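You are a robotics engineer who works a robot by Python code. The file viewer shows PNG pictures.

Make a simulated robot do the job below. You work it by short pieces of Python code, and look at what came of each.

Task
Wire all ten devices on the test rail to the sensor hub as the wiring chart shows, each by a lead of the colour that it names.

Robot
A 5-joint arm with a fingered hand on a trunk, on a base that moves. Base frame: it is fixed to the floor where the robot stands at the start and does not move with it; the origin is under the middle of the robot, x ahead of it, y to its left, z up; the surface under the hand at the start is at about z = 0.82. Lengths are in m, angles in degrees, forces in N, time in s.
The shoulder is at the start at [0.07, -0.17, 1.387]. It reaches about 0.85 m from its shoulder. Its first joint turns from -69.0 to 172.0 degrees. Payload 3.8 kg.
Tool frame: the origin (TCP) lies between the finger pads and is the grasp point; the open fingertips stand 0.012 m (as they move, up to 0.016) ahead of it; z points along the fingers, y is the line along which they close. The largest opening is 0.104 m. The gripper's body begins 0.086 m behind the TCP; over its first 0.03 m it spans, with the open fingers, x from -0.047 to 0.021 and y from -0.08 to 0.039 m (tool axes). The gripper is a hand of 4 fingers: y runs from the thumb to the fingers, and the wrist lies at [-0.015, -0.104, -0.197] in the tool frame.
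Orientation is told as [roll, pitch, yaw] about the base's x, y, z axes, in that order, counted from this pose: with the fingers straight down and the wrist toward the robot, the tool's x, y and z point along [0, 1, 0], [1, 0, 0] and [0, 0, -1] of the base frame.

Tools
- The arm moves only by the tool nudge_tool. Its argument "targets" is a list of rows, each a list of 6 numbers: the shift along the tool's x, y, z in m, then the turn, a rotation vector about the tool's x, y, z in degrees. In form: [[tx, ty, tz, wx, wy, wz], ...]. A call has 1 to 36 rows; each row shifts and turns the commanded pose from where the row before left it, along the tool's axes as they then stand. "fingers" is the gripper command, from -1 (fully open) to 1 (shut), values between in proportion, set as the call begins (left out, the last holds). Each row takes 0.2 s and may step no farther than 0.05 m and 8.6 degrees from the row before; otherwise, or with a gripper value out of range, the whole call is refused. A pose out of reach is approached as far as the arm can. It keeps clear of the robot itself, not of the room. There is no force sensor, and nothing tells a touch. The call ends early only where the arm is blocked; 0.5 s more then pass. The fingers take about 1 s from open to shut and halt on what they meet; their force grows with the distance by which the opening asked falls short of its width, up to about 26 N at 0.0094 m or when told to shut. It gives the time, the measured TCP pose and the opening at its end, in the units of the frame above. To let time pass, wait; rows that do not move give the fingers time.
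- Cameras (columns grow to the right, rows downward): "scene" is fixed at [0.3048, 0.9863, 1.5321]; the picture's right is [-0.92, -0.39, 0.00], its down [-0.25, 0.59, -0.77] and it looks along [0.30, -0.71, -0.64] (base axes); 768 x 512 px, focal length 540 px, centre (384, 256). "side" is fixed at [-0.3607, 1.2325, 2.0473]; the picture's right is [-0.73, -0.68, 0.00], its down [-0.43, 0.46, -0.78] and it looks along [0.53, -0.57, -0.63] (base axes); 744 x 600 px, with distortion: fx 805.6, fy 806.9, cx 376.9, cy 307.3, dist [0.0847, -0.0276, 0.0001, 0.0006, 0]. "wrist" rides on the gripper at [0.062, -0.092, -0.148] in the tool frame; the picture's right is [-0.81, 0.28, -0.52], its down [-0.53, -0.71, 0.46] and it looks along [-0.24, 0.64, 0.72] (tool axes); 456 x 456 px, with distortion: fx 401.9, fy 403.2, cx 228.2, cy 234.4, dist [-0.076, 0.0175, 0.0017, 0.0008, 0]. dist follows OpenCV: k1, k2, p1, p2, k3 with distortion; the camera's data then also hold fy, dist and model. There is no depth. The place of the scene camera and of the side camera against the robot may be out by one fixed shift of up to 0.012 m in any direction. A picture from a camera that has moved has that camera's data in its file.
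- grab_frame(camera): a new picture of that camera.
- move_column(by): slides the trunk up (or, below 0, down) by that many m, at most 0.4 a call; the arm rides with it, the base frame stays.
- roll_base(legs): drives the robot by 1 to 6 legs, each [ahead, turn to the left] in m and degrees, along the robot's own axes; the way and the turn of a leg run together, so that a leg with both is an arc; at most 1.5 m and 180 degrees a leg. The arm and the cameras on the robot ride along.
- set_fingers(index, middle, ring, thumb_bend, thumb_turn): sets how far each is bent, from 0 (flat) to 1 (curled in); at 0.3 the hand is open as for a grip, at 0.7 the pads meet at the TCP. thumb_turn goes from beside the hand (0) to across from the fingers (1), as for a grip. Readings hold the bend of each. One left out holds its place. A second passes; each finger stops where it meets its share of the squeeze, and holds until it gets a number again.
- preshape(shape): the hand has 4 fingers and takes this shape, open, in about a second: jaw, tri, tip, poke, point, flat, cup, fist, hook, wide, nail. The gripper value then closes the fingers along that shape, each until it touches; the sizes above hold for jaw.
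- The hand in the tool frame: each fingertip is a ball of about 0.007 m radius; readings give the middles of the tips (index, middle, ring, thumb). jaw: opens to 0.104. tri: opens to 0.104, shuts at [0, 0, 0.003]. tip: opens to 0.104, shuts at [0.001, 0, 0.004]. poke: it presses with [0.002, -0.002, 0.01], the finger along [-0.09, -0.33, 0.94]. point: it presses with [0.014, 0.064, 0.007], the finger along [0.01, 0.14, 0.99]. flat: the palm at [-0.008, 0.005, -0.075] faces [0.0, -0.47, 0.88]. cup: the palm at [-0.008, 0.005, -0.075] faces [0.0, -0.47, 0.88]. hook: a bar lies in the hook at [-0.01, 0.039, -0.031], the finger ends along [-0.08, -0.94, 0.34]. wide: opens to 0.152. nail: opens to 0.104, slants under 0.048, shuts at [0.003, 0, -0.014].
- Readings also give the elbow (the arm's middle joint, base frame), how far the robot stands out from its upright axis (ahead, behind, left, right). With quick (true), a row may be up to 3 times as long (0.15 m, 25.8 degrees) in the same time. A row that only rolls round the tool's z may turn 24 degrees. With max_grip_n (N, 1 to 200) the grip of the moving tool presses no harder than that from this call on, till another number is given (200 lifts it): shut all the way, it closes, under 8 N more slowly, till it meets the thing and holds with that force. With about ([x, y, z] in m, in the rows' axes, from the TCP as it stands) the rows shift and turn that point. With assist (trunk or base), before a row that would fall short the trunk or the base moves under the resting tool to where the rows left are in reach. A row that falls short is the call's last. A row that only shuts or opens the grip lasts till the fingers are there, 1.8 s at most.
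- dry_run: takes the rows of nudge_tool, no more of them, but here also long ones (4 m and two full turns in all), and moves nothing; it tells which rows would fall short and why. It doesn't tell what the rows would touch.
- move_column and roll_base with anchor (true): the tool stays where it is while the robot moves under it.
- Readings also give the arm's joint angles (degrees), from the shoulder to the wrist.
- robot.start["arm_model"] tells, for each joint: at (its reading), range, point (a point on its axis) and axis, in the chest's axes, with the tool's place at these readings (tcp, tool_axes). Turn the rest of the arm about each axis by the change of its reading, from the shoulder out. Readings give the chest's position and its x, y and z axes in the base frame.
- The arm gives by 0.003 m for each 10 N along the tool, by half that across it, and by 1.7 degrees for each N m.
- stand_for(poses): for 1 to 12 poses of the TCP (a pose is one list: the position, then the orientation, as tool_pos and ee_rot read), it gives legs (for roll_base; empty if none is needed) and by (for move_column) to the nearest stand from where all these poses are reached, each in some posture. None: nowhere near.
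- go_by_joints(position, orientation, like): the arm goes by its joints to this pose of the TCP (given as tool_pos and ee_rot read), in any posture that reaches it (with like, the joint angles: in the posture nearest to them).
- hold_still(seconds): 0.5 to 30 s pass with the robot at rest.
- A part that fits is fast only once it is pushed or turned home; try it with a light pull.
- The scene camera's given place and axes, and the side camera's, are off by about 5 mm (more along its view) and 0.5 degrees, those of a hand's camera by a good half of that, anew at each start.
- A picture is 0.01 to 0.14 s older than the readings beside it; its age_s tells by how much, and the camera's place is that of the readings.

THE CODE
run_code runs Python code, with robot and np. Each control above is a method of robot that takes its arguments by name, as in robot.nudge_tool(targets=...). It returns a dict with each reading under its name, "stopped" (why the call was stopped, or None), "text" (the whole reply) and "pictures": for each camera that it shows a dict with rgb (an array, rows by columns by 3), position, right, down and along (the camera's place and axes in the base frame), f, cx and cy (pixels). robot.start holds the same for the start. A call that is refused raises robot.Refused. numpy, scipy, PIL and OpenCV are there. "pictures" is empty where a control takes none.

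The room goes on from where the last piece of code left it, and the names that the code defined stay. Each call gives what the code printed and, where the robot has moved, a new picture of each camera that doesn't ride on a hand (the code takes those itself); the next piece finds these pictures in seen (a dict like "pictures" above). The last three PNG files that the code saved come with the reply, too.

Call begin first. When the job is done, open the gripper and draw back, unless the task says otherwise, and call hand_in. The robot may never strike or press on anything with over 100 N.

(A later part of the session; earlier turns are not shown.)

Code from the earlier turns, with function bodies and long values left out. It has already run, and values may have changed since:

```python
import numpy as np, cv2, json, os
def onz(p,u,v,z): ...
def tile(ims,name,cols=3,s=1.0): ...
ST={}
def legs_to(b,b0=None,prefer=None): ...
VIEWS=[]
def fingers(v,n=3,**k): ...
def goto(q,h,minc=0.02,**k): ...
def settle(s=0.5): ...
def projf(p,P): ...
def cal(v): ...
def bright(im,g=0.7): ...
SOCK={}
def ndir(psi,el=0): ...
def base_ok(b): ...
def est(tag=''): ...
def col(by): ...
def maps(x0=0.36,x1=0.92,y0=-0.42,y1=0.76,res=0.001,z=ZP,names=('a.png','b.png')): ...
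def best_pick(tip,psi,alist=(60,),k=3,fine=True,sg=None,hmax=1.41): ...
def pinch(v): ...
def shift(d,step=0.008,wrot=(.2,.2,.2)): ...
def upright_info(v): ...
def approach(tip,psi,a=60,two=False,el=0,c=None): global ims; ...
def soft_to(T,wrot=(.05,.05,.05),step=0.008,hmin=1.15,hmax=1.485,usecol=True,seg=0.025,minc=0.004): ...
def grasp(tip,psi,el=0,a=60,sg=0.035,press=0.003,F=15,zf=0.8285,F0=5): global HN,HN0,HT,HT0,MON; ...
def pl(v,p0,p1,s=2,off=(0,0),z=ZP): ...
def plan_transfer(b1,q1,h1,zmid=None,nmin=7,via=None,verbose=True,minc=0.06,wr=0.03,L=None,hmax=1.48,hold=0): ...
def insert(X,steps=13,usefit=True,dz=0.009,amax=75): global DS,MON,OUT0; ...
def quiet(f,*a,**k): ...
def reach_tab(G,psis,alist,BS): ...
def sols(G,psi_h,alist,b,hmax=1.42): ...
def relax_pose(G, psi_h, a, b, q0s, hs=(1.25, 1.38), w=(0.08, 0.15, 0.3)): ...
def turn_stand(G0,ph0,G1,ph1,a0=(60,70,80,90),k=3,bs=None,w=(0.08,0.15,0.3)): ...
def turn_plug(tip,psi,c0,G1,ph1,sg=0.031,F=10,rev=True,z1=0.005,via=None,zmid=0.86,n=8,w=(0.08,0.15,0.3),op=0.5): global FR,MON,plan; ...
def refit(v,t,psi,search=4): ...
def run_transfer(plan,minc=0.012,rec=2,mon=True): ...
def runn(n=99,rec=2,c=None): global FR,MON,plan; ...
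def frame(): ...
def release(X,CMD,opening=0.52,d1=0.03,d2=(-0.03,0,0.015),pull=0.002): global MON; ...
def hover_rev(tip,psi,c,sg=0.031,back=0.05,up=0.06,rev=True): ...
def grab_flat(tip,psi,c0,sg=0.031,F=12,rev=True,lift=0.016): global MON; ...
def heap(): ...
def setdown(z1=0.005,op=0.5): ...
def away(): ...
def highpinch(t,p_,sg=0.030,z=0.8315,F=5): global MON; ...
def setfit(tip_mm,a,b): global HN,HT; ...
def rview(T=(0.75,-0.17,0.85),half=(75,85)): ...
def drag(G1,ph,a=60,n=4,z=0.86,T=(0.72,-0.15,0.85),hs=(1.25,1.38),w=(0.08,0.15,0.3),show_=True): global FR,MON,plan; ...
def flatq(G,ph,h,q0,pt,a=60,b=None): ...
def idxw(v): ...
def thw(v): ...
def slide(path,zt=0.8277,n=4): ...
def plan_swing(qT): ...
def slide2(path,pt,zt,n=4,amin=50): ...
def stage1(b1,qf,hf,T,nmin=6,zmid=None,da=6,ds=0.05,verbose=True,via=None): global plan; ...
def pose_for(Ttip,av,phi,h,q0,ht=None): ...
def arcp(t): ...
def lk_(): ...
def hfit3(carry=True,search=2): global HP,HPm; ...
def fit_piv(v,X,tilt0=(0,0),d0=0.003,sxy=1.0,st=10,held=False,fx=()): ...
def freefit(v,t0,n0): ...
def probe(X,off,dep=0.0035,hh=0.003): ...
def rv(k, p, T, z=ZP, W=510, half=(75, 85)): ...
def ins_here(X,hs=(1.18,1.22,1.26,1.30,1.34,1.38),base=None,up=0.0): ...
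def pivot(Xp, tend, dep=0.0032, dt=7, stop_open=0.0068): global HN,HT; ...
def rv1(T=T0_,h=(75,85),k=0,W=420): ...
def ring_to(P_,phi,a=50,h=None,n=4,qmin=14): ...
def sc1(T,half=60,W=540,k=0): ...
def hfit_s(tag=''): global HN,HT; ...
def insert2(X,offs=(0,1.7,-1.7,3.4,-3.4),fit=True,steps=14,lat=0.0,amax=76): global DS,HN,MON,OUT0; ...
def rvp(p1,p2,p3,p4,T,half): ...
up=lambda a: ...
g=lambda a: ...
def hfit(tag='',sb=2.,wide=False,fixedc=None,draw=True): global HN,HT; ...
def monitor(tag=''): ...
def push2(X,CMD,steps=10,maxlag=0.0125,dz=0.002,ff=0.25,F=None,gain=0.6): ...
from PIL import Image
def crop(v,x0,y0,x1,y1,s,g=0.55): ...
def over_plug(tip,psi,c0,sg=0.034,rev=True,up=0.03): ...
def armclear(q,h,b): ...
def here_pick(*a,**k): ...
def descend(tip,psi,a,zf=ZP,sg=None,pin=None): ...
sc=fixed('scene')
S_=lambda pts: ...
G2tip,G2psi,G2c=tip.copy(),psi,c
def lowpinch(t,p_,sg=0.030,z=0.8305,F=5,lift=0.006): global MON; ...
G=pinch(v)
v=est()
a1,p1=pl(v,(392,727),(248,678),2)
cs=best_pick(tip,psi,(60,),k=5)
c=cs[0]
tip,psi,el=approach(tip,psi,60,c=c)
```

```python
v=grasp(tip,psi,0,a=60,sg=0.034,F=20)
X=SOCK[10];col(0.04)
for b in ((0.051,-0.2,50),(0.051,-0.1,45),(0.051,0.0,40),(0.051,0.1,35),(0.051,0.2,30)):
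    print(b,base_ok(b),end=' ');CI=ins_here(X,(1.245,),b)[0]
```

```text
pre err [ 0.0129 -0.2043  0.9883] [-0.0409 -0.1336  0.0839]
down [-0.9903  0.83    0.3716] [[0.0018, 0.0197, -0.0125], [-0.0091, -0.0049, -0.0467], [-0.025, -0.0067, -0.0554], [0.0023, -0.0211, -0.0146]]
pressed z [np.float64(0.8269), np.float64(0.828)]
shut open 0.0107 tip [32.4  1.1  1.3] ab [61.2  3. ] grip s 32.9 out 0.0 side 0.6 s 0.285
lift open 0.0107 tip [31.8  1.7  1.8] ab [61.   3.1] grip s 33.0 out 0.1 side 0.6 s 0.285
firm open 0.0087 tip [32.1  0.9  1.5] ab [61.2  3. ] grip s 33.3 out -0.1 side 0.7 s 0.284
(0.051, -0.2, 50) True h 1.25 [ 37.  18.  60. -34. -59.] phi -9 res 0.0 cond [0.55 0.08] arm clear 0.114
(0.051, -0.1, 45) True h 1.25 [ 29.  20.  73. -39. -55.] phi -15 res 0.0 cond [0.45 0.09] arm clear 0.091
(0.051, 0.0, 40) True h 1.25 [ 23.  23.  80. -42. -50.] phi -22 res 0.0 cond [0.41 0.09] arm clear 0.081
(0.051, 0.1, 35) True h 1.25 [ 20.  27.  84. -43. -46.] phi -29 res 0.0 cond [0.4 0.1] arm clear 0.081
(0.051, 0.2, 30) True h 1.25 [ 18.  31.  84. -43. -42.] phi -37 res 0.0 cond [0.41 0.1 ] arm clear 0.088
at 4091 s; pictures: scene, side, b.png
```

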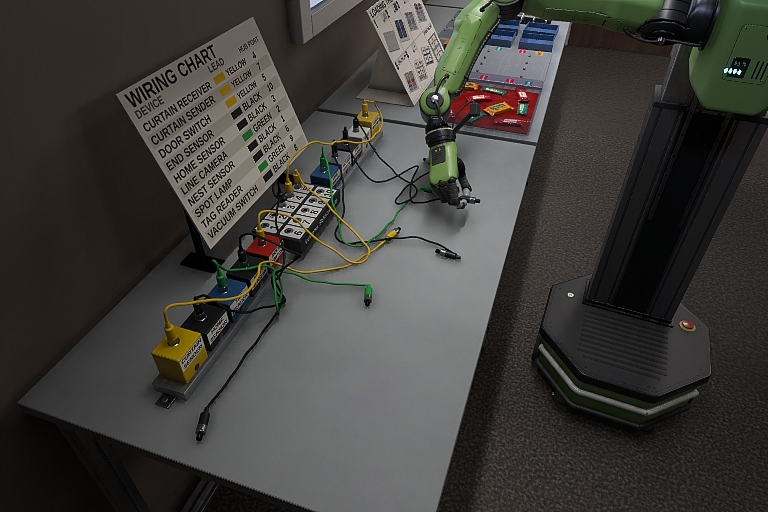

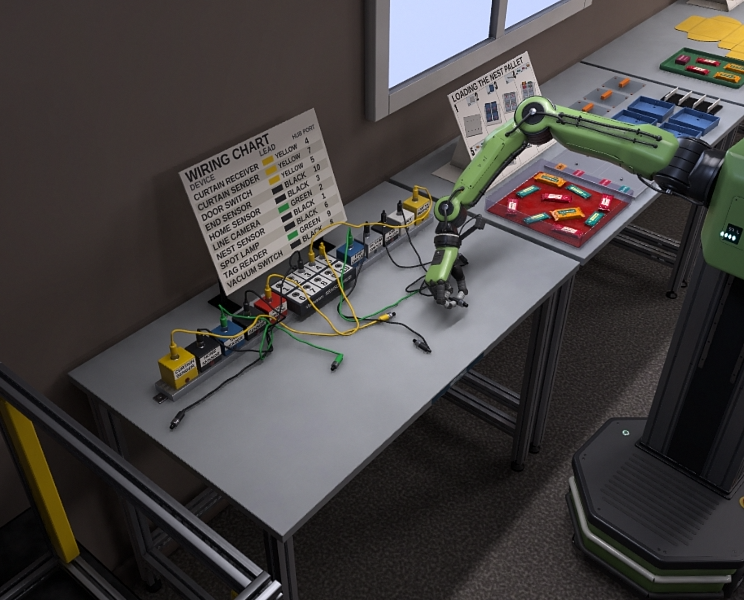

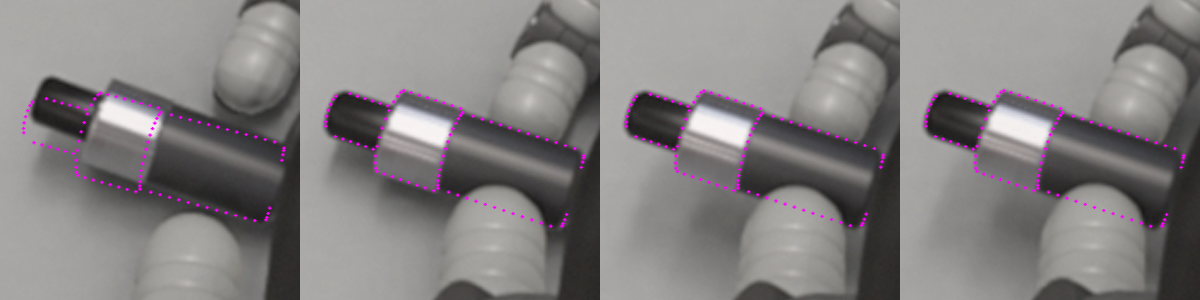

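```python
CI=ins_here(X,(1.245,),(0.051,-0.08,47))[0]
stage1(CI['base'],CI['q'],CI['h'],(0.69,0.05,0.96),da=7,ds=0.055,via=(0.60,0.04,0.95),verbose=True)
runn(rec=0)
```

```text
h 1.25 [ 25.  25.  77. -41. -49.] phi -17 res 0.0 cond [0.44 0.09] arm clear 0.089
mid [ -1.  31. 115. -57. -37.] 1.3 [-3.  3. -3.]
[0.05 0.  ] [-50.  94.  85.  23. 108.] h1.29 P [0.53 0.03 0.89] swing [0.52 0.07 0.87] n [-1.   0.1 -0.1] y [ 0.  1. -0.] c 0.054 0.079
[0.05 0.  ] [-54.  89.  89.  11.  97.] h1.37 P [0.54 0.03 0.91] swing [0.53 0.07 0.89] n [-1.   0.1 -0.3] y [ 0.  1. -0.] c 0.079 0.101
[0.05 0.  ] [-57.  84.  93.  -2.  87.] h1.42 P [0.55 0.03 0.93] swing [0.54 0.07 0.91] n [-0.9  0.  -0.4] y [ 0.   1.  -0.1] c 0.101 0.117
[0.05 0.  ] [-60.  80.  98. -14.  77.] h1.46 P [0.56 0.03 0.95] swing [0.55 0.08 0.93] n [-0.8 -0.  -0.6] y [ 0.   1.  -0.1] c 0.117 0.129
[0.05 0.  ] [-62.  76. 102. -26.  66.] h1.48 P [0.57 0.03 0.96] swing [0.56 0.08 0.95] n [-0.7 -0.1 -0.7] y [ 0.   1.  -0.2] c 0.129 0.137
[0.05 0.  ] [-62.  72. 105. -39.  56.] h1.48 P [0.58 0.04 0.96] swing [0.57 0.08 0.96] n [-0.6 -0.2 -0.8] y [ 0.   0.9 -0.3] c 0.137 0.133
[0.05 0.  ] [-62.  67. 106. -47.  46.] h1.48 P [0.59 0.05 0.95] swing [0.58 0.09 0.96] n [-0.5 -0.3 -0.8] y [ 0.1  0.9 -0.4] c 0.133 0.128
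[ 0.   -6.17] [-54.  64. 106. -49.  37.] h1.48 P [0.6  0.04 0.96] swing [ 0.6  -0.01  0.95] n [-0.4 -0.3 -0.9] y [ 0.1  0.9 -0.4] c 0.128 0.128
[ 0.   -6.17] [-46.  60. 107. -50.  27.] h1.47 P [0.61 0.04 0.96] swing [ 0.61 -0.02  0.96] n [-0.4 -0.2 -0.9] y [ 0.1  0.9 -0.3] c 0.134 0.134
[ 0.   -6.17] [-37.  56. 109. -50.  18.] h1.45 P [0.62 0.04 0.96] swing [ 0.62 -0.02  0.96] n [-0.4 -0.1 -0.9] y [ 0.2  1.  -0.2] c 0.135 0.135
[ 0.   -6.17] [-29.  51. 110. -51.   9.] h1.43 P [0.63 0.04 0.96] swing [ 0.63 -0.02  0.96] n [-0.4 -0.  -0.9] y [ 0.2  1.  -0.2] c 0.137 0.137
[ 0.   -6.17] [-21.  46. 112. -52.  -0.] h1.40 P [0.65 0.04 0.96] swing [ 0.64 -0.02  0.96] n [-0.3  0.1 -0.9] y [ 0.2  1.  -0.1] c 0.137 0.137
[ 0.   -6.17] [-13.  39. 114. -52.  -9.] h1.36 P [0.66 0.05 0.96] swing [ 0.66 -0.02  0.96] n [-0.3  0.2 -1. ] y [0.3 1.  0. ] c 0.137 0.137
[ 0.   -6.17] [ -6.  32. 117. -53. -19.] h1.32 P [0.67 0.04 0.96] swing [ 0.67 -0.02  0.96] n [-0.2  0.2 -1. ] y [0.3 0.9 0.1] c 0.138 0.138
[0 0] [ -3.  31. 116. -55. -28.] h1.31 P [0.68 0.05 0.96] swing [0.67 0.04 0.96] n [-0.1  0.1 -1. ] y [0.2 1.  0. ] c 0.135 0.135
[0 0] [ -1.  31. 115. -57. -37.] h1.30 P [0.69 0.05 0.96] swing [0.68 0.05 0.96] n [-0.1 -0.  -1. ] y [ 0.2  1.  -0.1] c 0.134 0.132
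min clear 0.054
[15 a63 b3 o-0.1 w8.7] [14 a64 b3 o-0.0 w8.7] [13 a65 b3 o0.0 w8.7] [12 a66 b3 o0.0 w8.2] [11 a67 b2 o-0.0 w8.2] [10 a68 b3 o0.2 w8.2] [9 a68 b1 o-0.1 w9.0] [8 a69 b2 o0.2 w8.5] [7 a69 b2 o0.1 w8.5] [6 a69 b2 o0.2 w8.5] [5 a69 b-0 o-0.6 w8.4] [4 a72 b3 o-0.6 w8.4] [3 a70 b5 o0.3 w8.4] [2 a70 b4 o-0.1 w8.0] [1 a70 b4 o-0.2 w8.0] [0 a74 b2 o-0.4 w8.0] 
there open 0.008 tip [34.3  0.1 -3.4] ab [71.1  2.7] grip s 33.5 out -0.3 side 0.6 s 0.281
   tip-X [-155.1  -60.    55.6] n [-0.23  0.03 -0.97] tilt 13.6 phi -14
at 4158 s; pictures: scene, side, b.png
```

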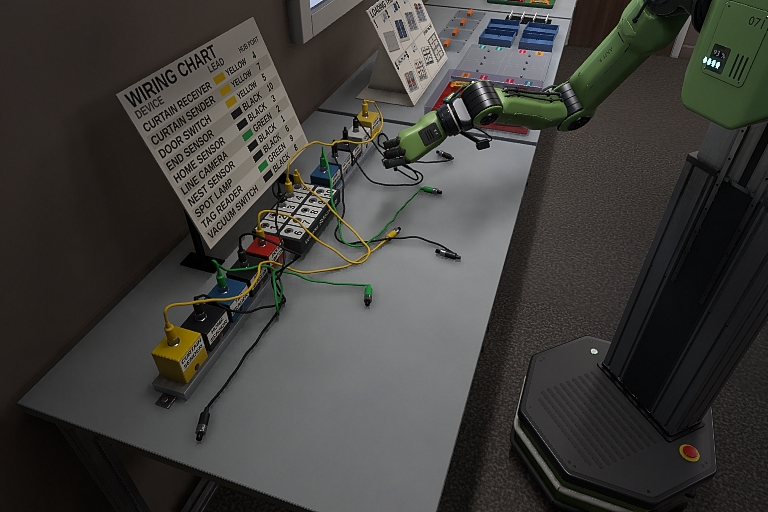

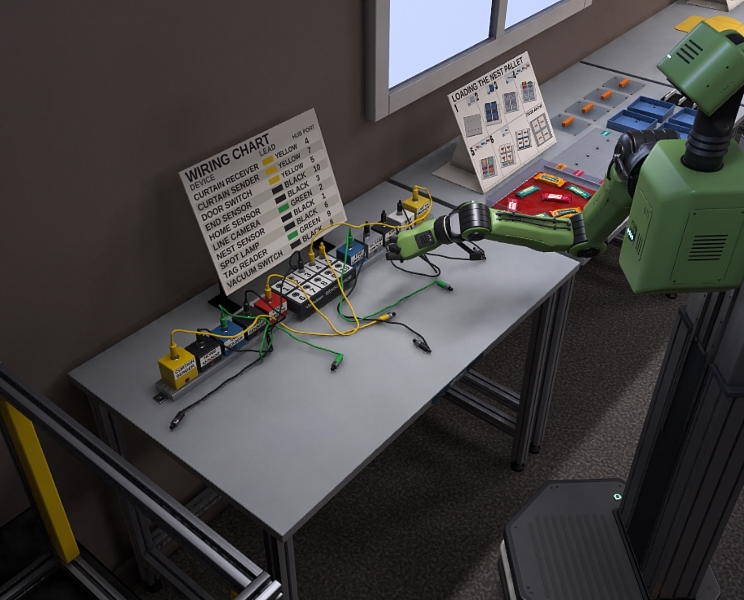

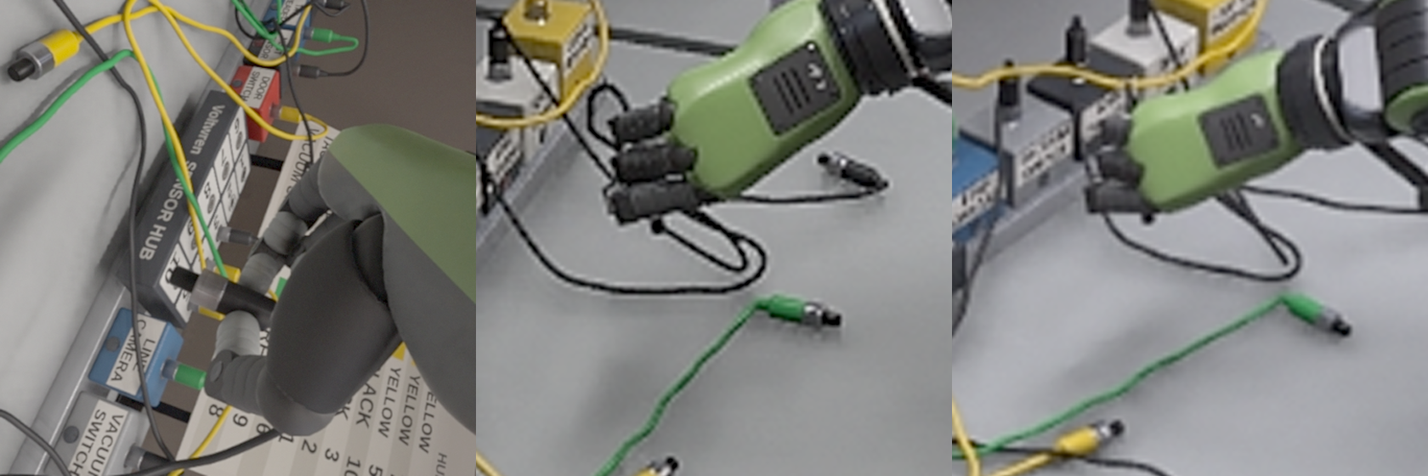

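```python
vw=est()
Image.fromarray(crop(vw,80,130,300,400,4)).save('a.png')
S_=lambda pts:[(220+x/5,150+y/5) for x,y in pts]
g_sc=S_([(515,0),(530,60),(548,140),(558,230),(575,310),(597,380),(610,440),(650,468)])
y_sc=S_([(380,105),(400,165),(470,215),(540,280),(610,355),(680,420),(735,490)])
# scene ray crossing points for several heights
for nm_,poly_ in (('G2',g_sc),('Y2',y_sc)):
    print(nm_)
    for u in poly_[1:-1]:
        print([tuple(np.round(projf(vw,onz(sc,u[0],u[1],z))[0]*4-[320,520]).astype(int)) for z in (0.85,0.87,0.89,0.91,0.93)], np.round(onz(sc,u[0],u[1],0.89),3))
```

```text
G2
[(np.int64(46), np.int64(1275)), (np.int64(165), np.int64(1160)), (np.int64(290), np.int64(1037)), (np.int64(421), np.int64(908)), (np.int64(559), np.int64(771))] [0.858 0.012 0.89 ]
[(np.int64(114), np.int64(949)), (np.int64(237), np.int64(829)), (np.int64(366), np.int64(704)), (np.int64(501), np.int64(574)), (np.int64(642), np.int64(437))] [0.818 0.071 0.89 ]
[(np.int64(201), np.int64(588)), (np.int64(327), np.int64(469)), (np.int64(457), np.int64(346)), (np.int64(593), np.int64(219)), (np.int64(733), np.int64(88))] [0.781 0.134 0.89 ]
[(np.int64(270), np.int64(281)), (np.int64(398), np.int64(164)), (np.int64(530), np.int64(44)), (np.int64(666), np.int64(-79)), (np.int64(806), np.int64(-203))] [0.747 0.184 0.89 ]
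[(np.int64(324), np.int64(19)), (np.int64(454), np.int64(-96)), (np.int64(587), np.int64(-213)), (np.int64(724), np.int64(-331)), (np.int64(864), np.int64(-450))] [0.718 0.223 0.89 ]
[(np.int64(373), np.int64(-192)), (np.int64(503), np.int64(-303)), (np.int64(637), np.int64(-415)), (np.int64(773), np.int64(-528)), (np.int64(911), np.int64(-642))] [0.696 0.256 0.89 ]
Y2
[(np.int64(272), np.int64(820)), (np.int64(374), np.int64(721)), (np.int64(481), np.int64(617)), (np.int64(593), np.int64(508)), (np.int64(710), np.int64(395))] [0.869 0.115 0.89 ]
[(np.int64(263), np.int64(651)), (np.int64(375), np.int64(544)), (np.int64(491), np.int64(433)), (np.int64(613), np.int64(317)), (np.int64(739), np.int64(198))] [0.821 0.138 0.89 ]
[(np.int64(269), np.int64(405)), (np.int64(391), np.int64(291)), (np.int64(518), np.int64(174)), (np.int64(649), np.int64(53)), (np.int64(784), np.int64(-70))] [0.771 0.17  0.89 ]
[(np.int64(287), np.int64(95)), (np.int64(420), np.int64(-23)), (np.int64(557), np.int64(-144)), (np.int64(698), np.int64(-266)), (np.int64(841), np.int64(-390))] [0.72  0.206 0.89 ]
[(np.int64(299), np.int64(-206)), (np.int64(443), np.int64(-328)), (np.int64(590), np.int64(-451)), (np.int64(741), np.int64(-573)), (np.int64(892), np.int64(-696))] [0.676 0.234 0.89 ]
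at 4158 s; pictures: a.png
```

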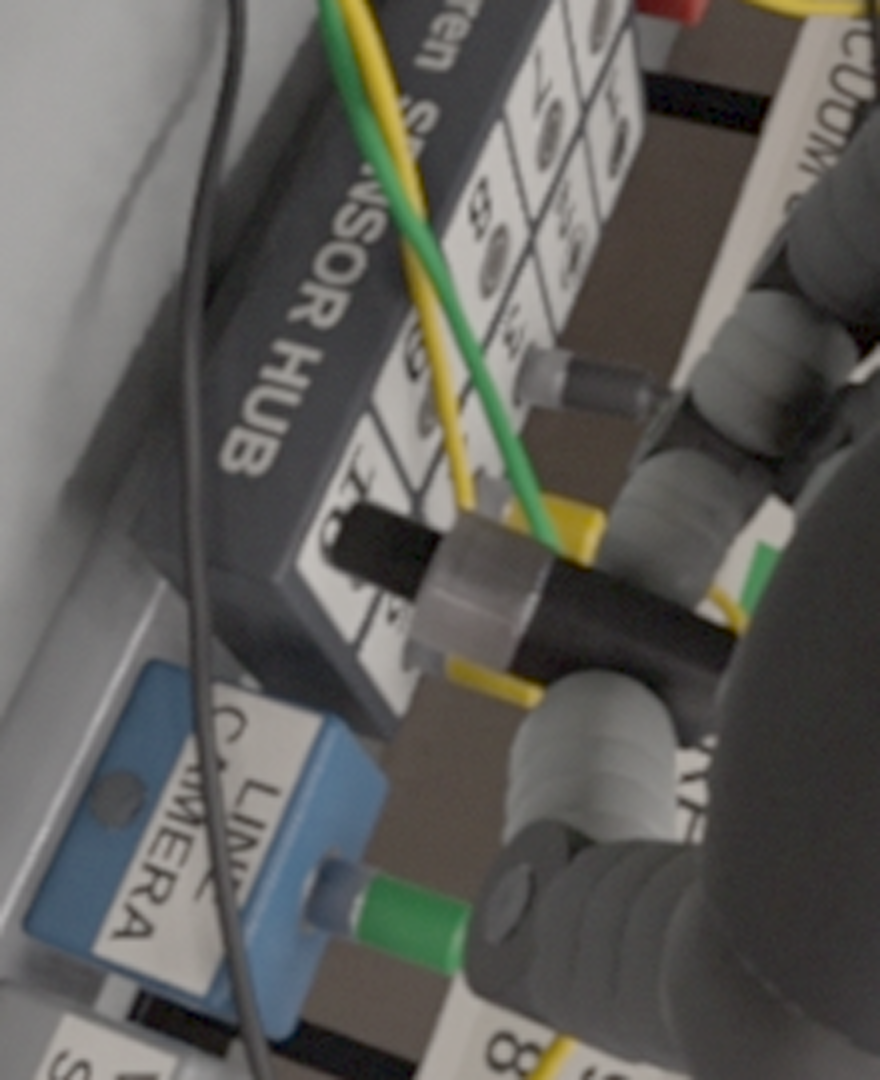

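```python
CI=ins_here(X,(1.245,))[0]
plan=plan_transfer(ST['base'],CI['q'],CI['h']+0.06,zmid=0.975,nmin=7,via=(0.76,0.12,0.98),L=[],verbose=False)
runn(rec=0)
```

```text
h 1.25 [ 21.  25.  77. -28. -56.] phi -9 res 0.0 cond [0.44 0.08] arm clear 0.079
[6 a71 b3 o-0.5 w8.0] [5 a70 b4 o-0.4 w8.0] [4 a70 b4 o-0.3 w8.0] [3 a70 b4 o-0.3 w8.0] [2 a70 b4 o-0.3 w8.0] [1 a70 b4 o-0.4 w8.0] [0 a70 b3 o-0.6 w8.0] 
there open 0.008 tip [34.1  0.4 -2.9] ab [70.2  3. ] grip s 33.5 out -0.2 side 0.7 s 0.279
   tip-X [-0.1 -1.1 60.5] n [ 0.02  0.   -1.  ] tilt 1.0 phi -9
at 4167 s; pictures: scene, side, b.png
```

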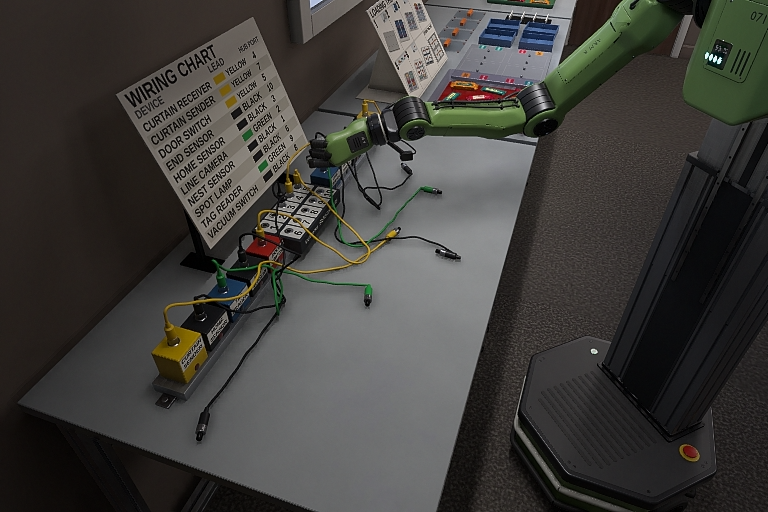

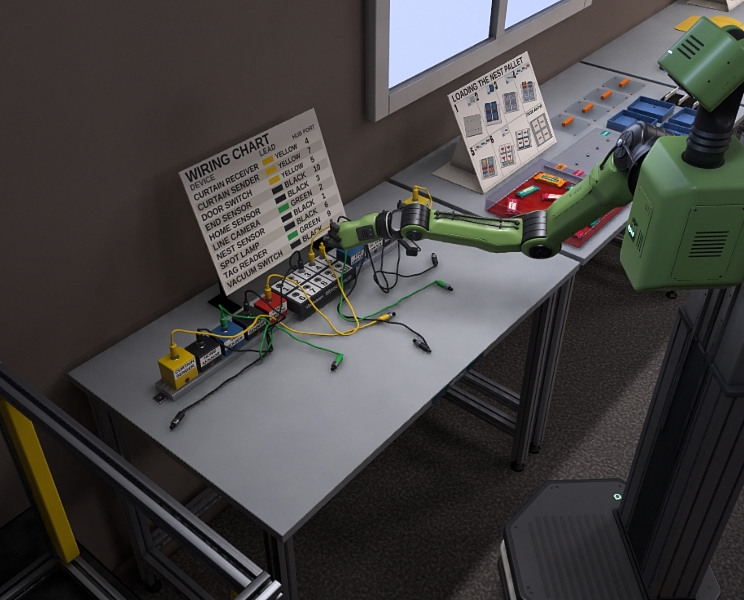

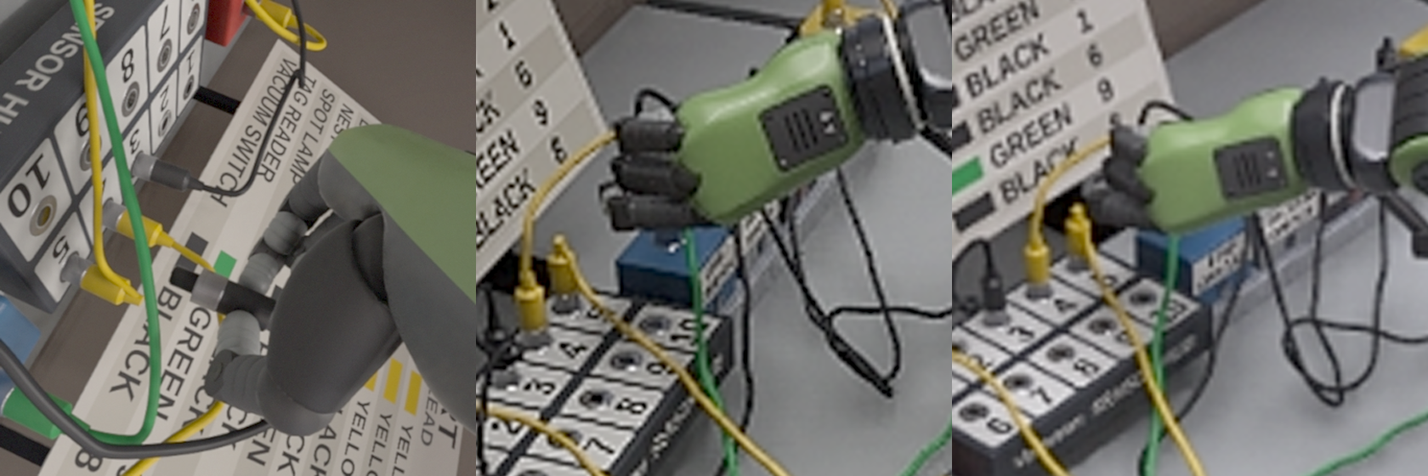

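```python
col(-0.025);col(-0.02);settle();MON=[];v=hfit('low');upright_info(v)
tile([cv2.resize(bright(v['rgb'],0.55),(600,600))]+rview(tuple(X+[0,0,0.02]),(40,45)),'b.png',3,0.85)
```

```text
low open 0.008 tip [34.  0. -3.] ab [70.3  2.4] grip s 33.4 out -0.3 side 0.7 s 0.220
   tip-X [-1.2 -1.9 15.7] n [ 0.01 -0.01 -1.  ] tilt 0.9 phi -9
at 4170 s; pictures: scene, side, b.png
```

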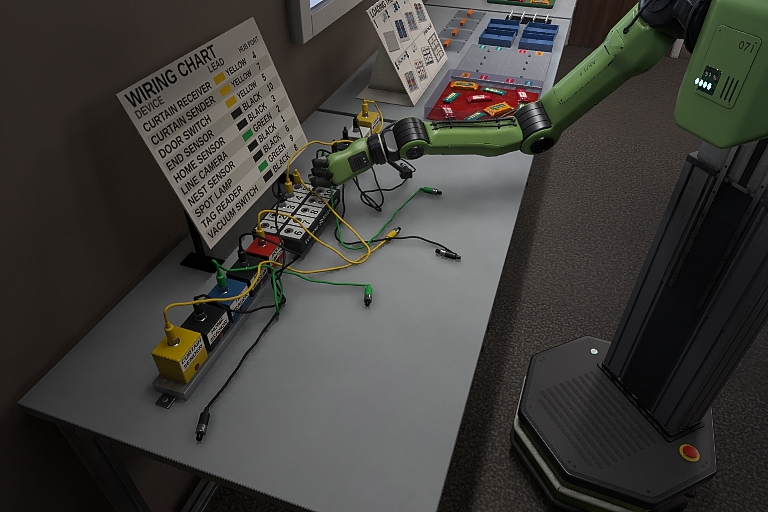

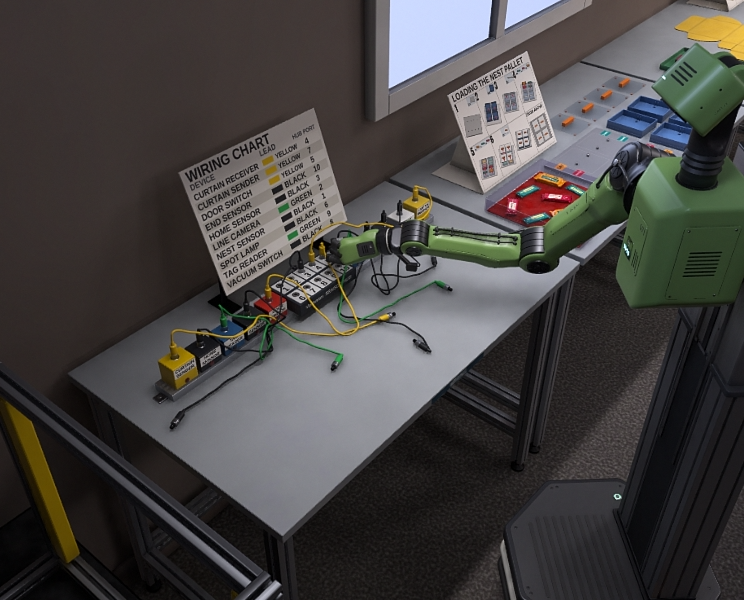

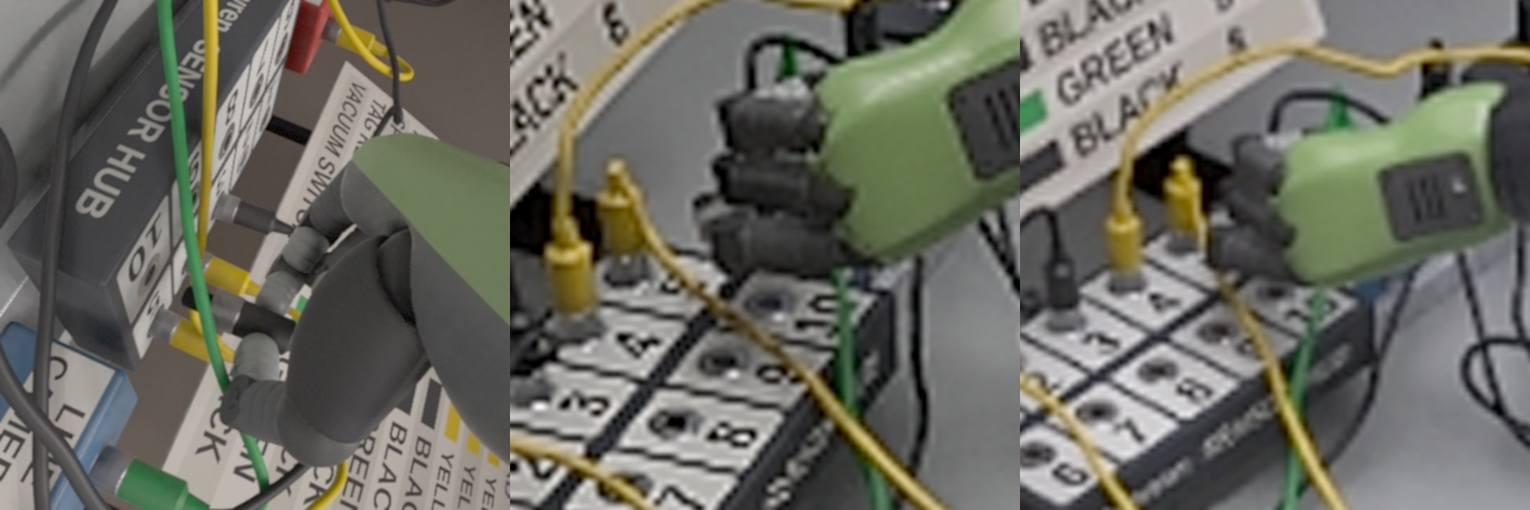

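```python
F,CMD=insert2(X,offs=(1.5,),fit=False,steps=0)
v=cal(VIEWS[-1]);Image.fromarray(crop(v,100,200,260,340,6,0.5)).save('b.png')
```

```text
elev 12 phi -9
in depth 3.9 [6.6 4.1] s 33.0 sc 0.18 lag -0.9
   off 1.5 tip [ 2.1  1.7 -4.9] 0.0076
at 4176 s; pictures: scene, side, a.png, b.png
```

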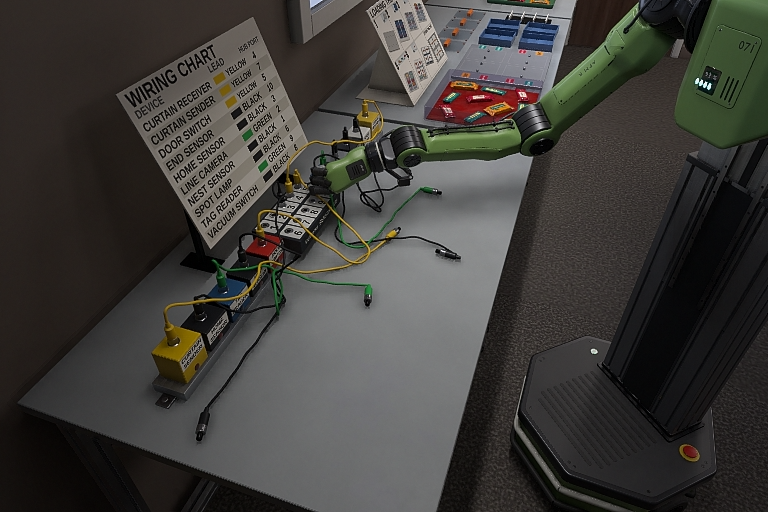

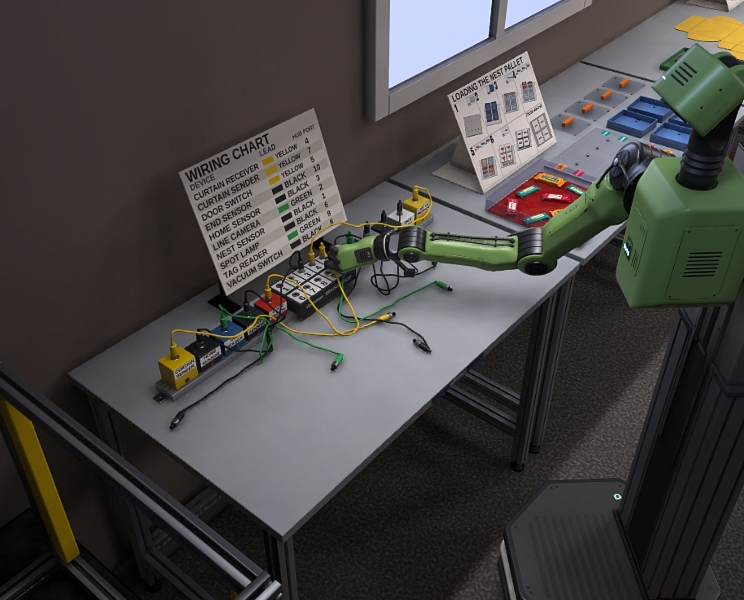

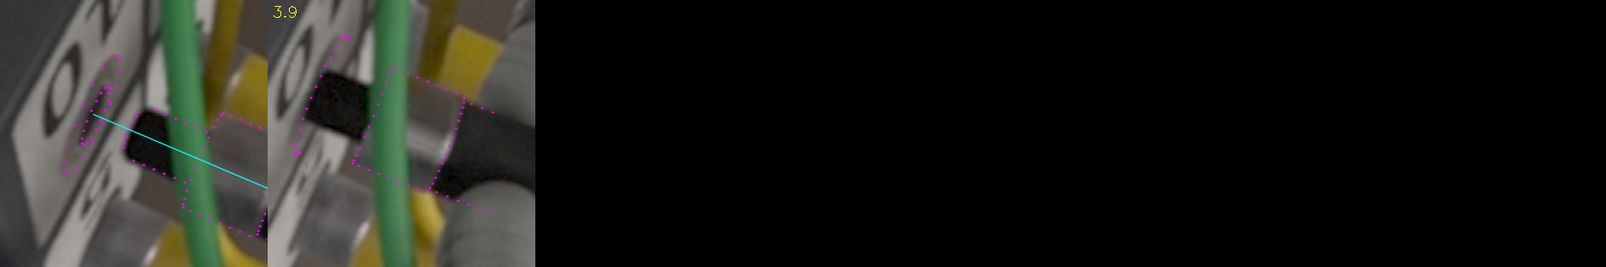

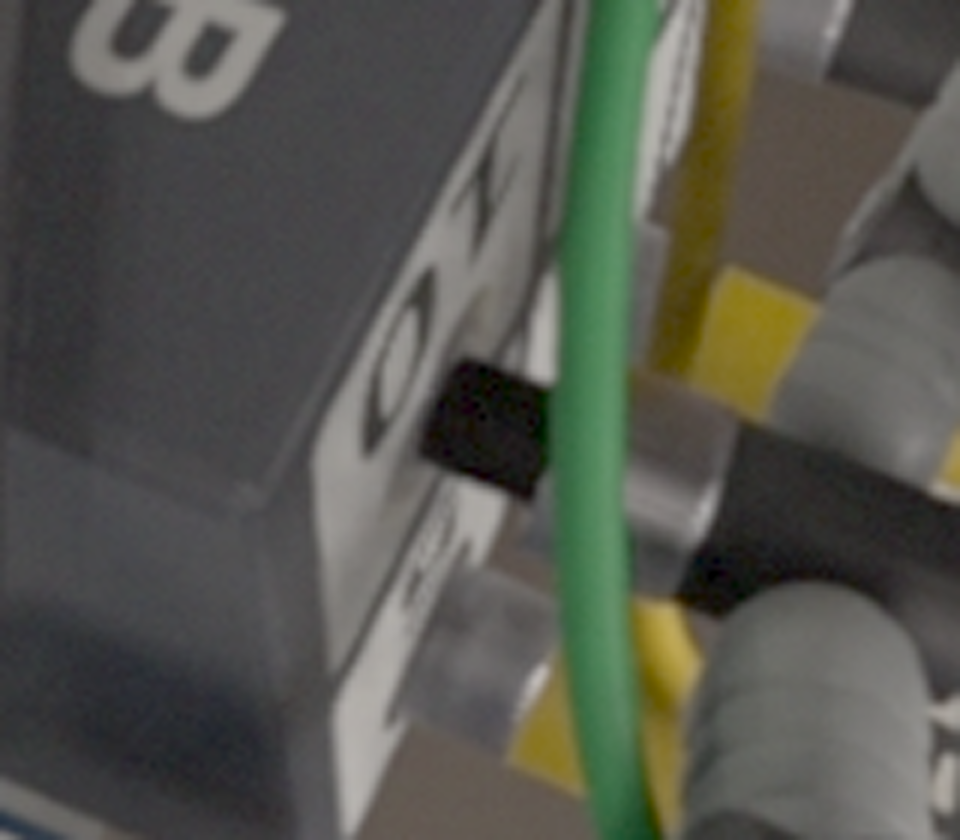

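```python
F,CMD=push2(X,CMD,10,F=F)
```

```text
push 0 model tip [ 0.8  1.9 -5.7] | depth 4.2 tilt [-0.8  4.3] s 32.4 lag [-0.3  0.8  0.3] open 0.007 sc 0.18 
push 1 model tip [ 0.5 -0.6 -7. ] | depth 5.3 tilt [2.1 0.5] s 32.1 lag [-0.9 -0.5  1. ] open 0.007 sc 0.19 
push 2 model tip [ 0.9 -0.4 -7.3] | depth 5.5 tilt [ 2.3 -0.2] s 32.1 lag [ 0.1 -0.3  2.7] open 0.007 sc 0.19 
push 3 model tip [ 0.3  1.  -7.6] | depth 5.9 tilt [3.2 4.7] s 32.1 lag [0.1 1.6 4.5] open 0.0072 sc 0.21 
push 4 model tip [ 0.4  0.6 -8.1] | depth 6.0 tilt [0.6 2.9] s 31.8 lag [0.9 2.6 5.9] open 0.0072 sc 0.22 
push 5 model tip [ -0.5  -0.3 -10.3] | depth 7.7 tilt [-0.2  1.6] s 31.3 lag [0.3 3.  5.7] open 0.0073 sc 0.21 
push 6 model tip [ -0.5  -0.9 -10.4] | depth 8.0 tilt [-0.6  0.7] s 31.5 lag [0.1 3.2 7.7] open 0.0073 sc 0.22 
push 7 model tip [ -0.7  -1.9 -13.7] | depth 11.3 tilt [ 1.5 -3. ] s 31.4 lag [-0.1  2.9  6.4] open 0.0073 sc 0.19
at 4187 s; pictures: scene, side, a.png
```

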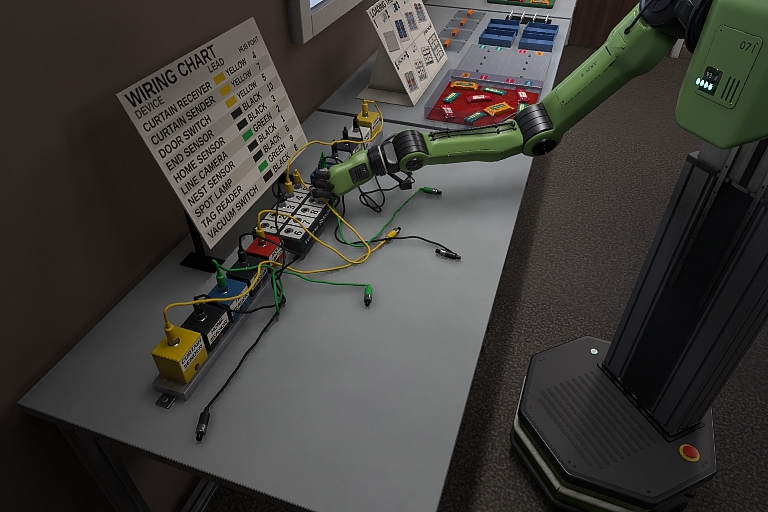

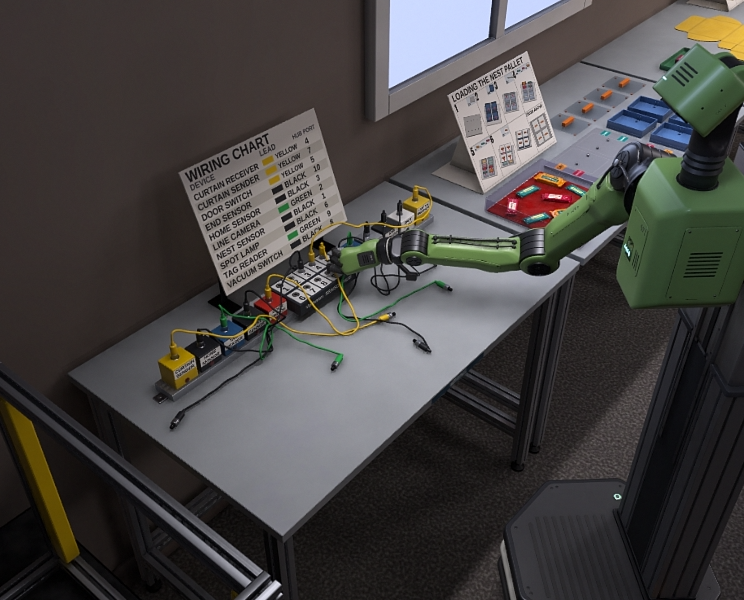

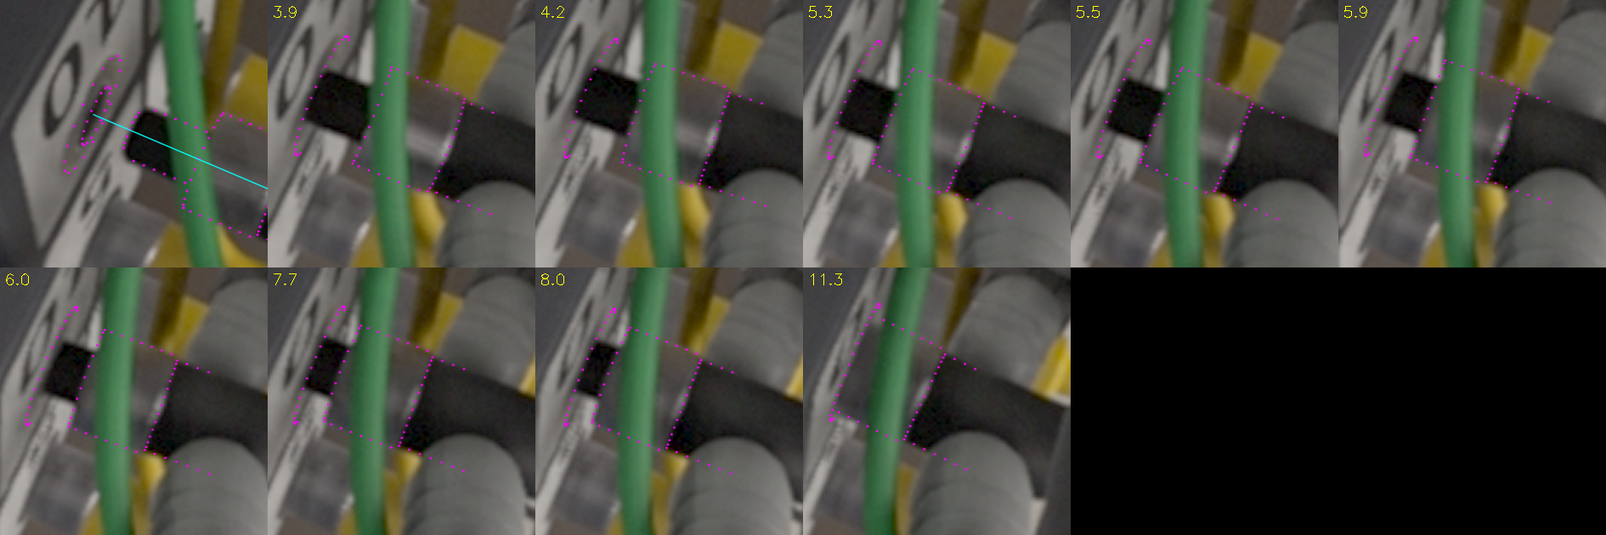

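```python
F,CMD=push2(X,CMD,1,dz=0.001,F=F)
v=release(X,CMD,opening=0.6,d2=(-0.035,0.015,0.012))
```

```text
push 0 model tip [ -0.6  -2.  -13.9] | depth 11.8 tilt [ 1.  -2.6] s 31.7 lag [0.3 2.5 7.2] open 0.0073 sc 0.19 
pull: depth 11.3 -> 11.6 lag [ 1.   0.  -0.4]
released depth 10.1 [-5.6 -5.5] 0.0224
at 4198 s; pictures: scene, side, a.png, b.png
```

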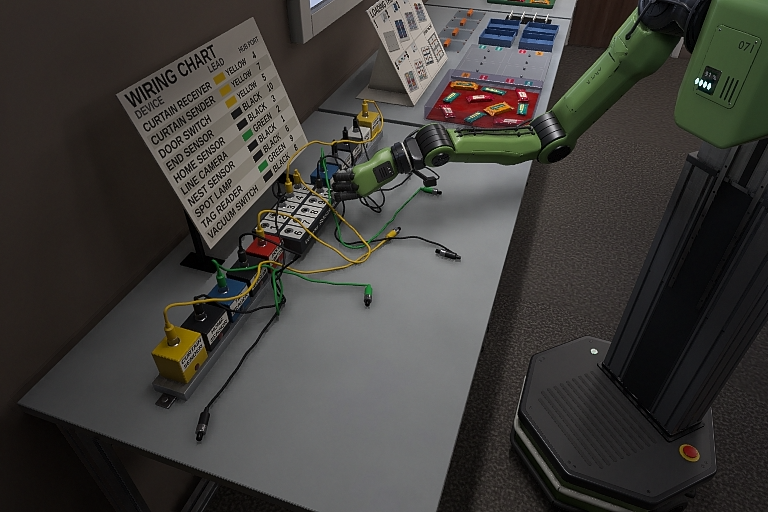

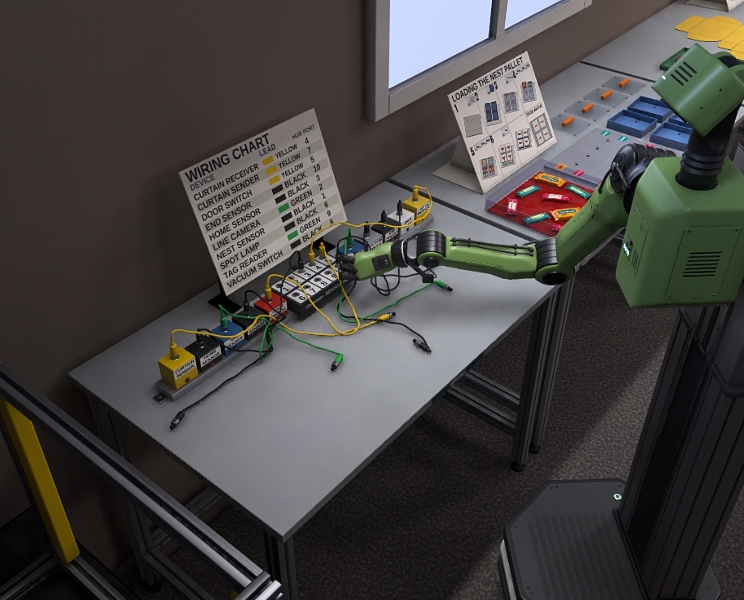

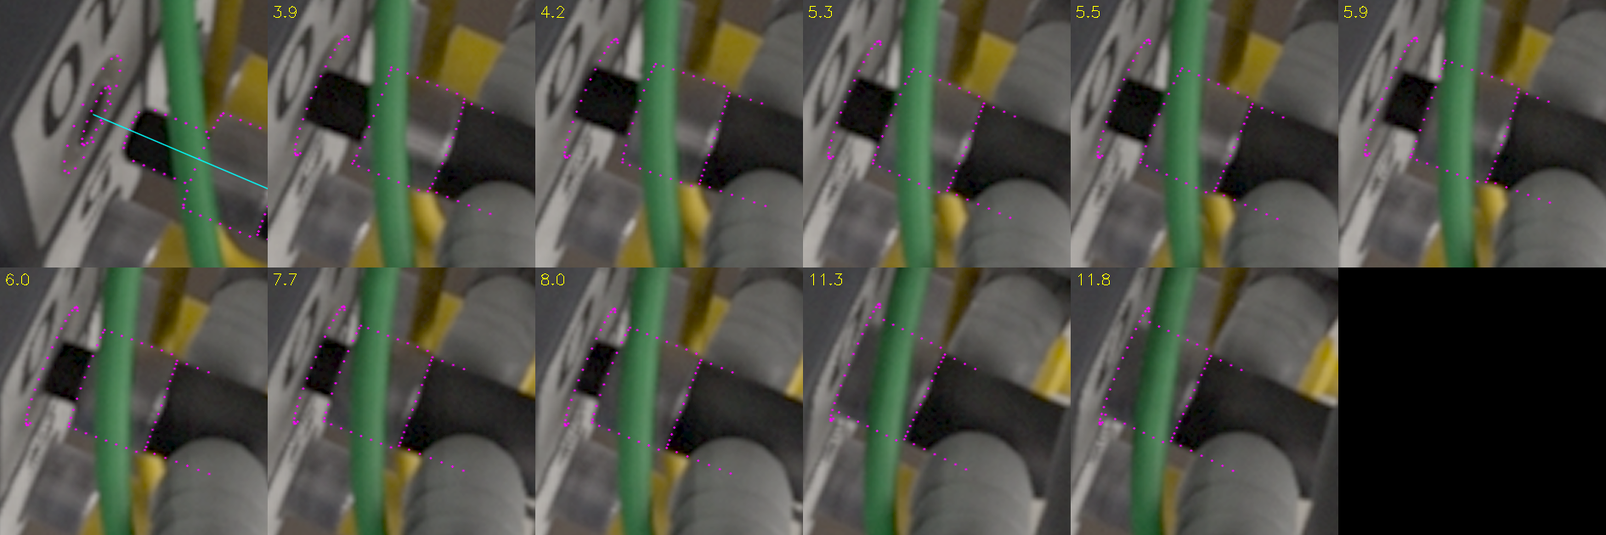

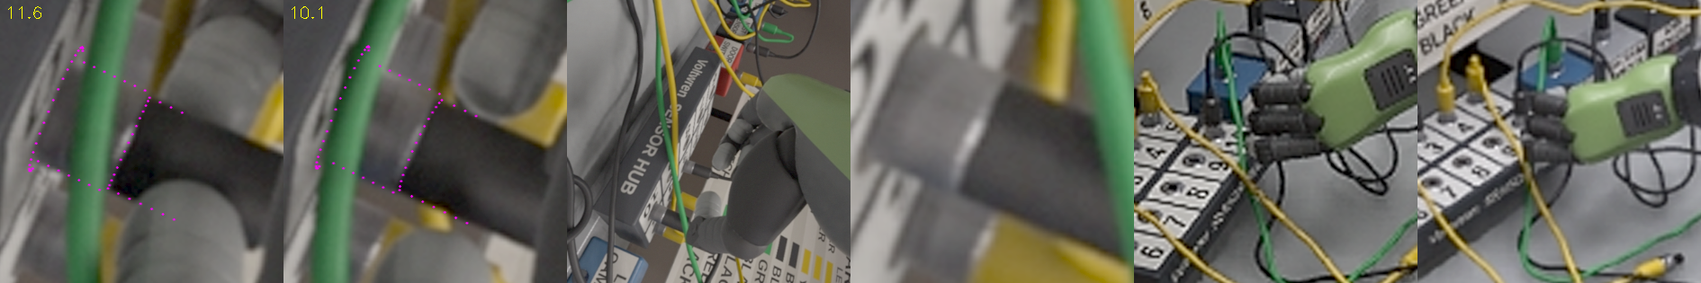

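```python
shift([-0.03,0.01,0.005],0.01);away()
goto([-50,90,110,-30,30],1.46,0.03);settle()
tip,psi=G2tip.copy(),G2psi
cs=best_pick(tip,psi,(60,),k=4)
c=cs[0];print(armclear(c['q'],c['h'],c['base']),legs_to(c['base']))
maps(0.45,0.95,-0.35,0.45,0.0008,names=('c.png','b.png'))
tip,psi,el=approach(tip,psi,60,c=c)
```

```text
{'tot': np.float64(0.48), 'score': np.float64(0.897), 'base': array([ 0.08, -0.4 , 80.  ]), 'h': np.float64(1.125), 'q': array([-46.17 , 101.83 ,  73.666,  47.264, 113.659]), 'sl': np.float64(10.966), 'a': np.int64(60)}
{'tot': np.float64(0.451), 'score': np.float64(0.541), 'base': array([ 0.12 , -0.008, 36.418]), 'h': np.float64(1.12), 'q': array([-53.182, 118.484,  89.073,  56.125,  90.642]), 'sl': np.float64(4.125), 'a': np.int64(60)}
{'tot': np.float64(0.447), 'score': np.float64(0.778), 'base': array([ 0.04, -0.35, 80.  ]), 'h': np.float64(1.139), 'q': array([-48.825,  97.529,  63.987,  56.499, 108.625]), 'sl': np.float64(17.394), 'a': np.int64(60)}
{'tot': np.float64(0.442), 'score': np.float64(0.841), 'base': array([  0.04,  -0.45, 100.  ]), 'h': np.float64(1.168), 'q': array([-48.136,  83.396,  42.196,  65.077, 109.77 ]), 'sl': np.float64(-27.354), 'a': np.int64(60)}
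0.07742270611950029 [[0, 48.807044519088436], [-0.3206323907530239, 0], [0, -15.225167851863091]]
plug [ 0.595  -0.0612  0.8275] 180.5742993694629 0.24082492539758216
at 4224 s; pictures: scene, side, c.png, b.png, a.png
```

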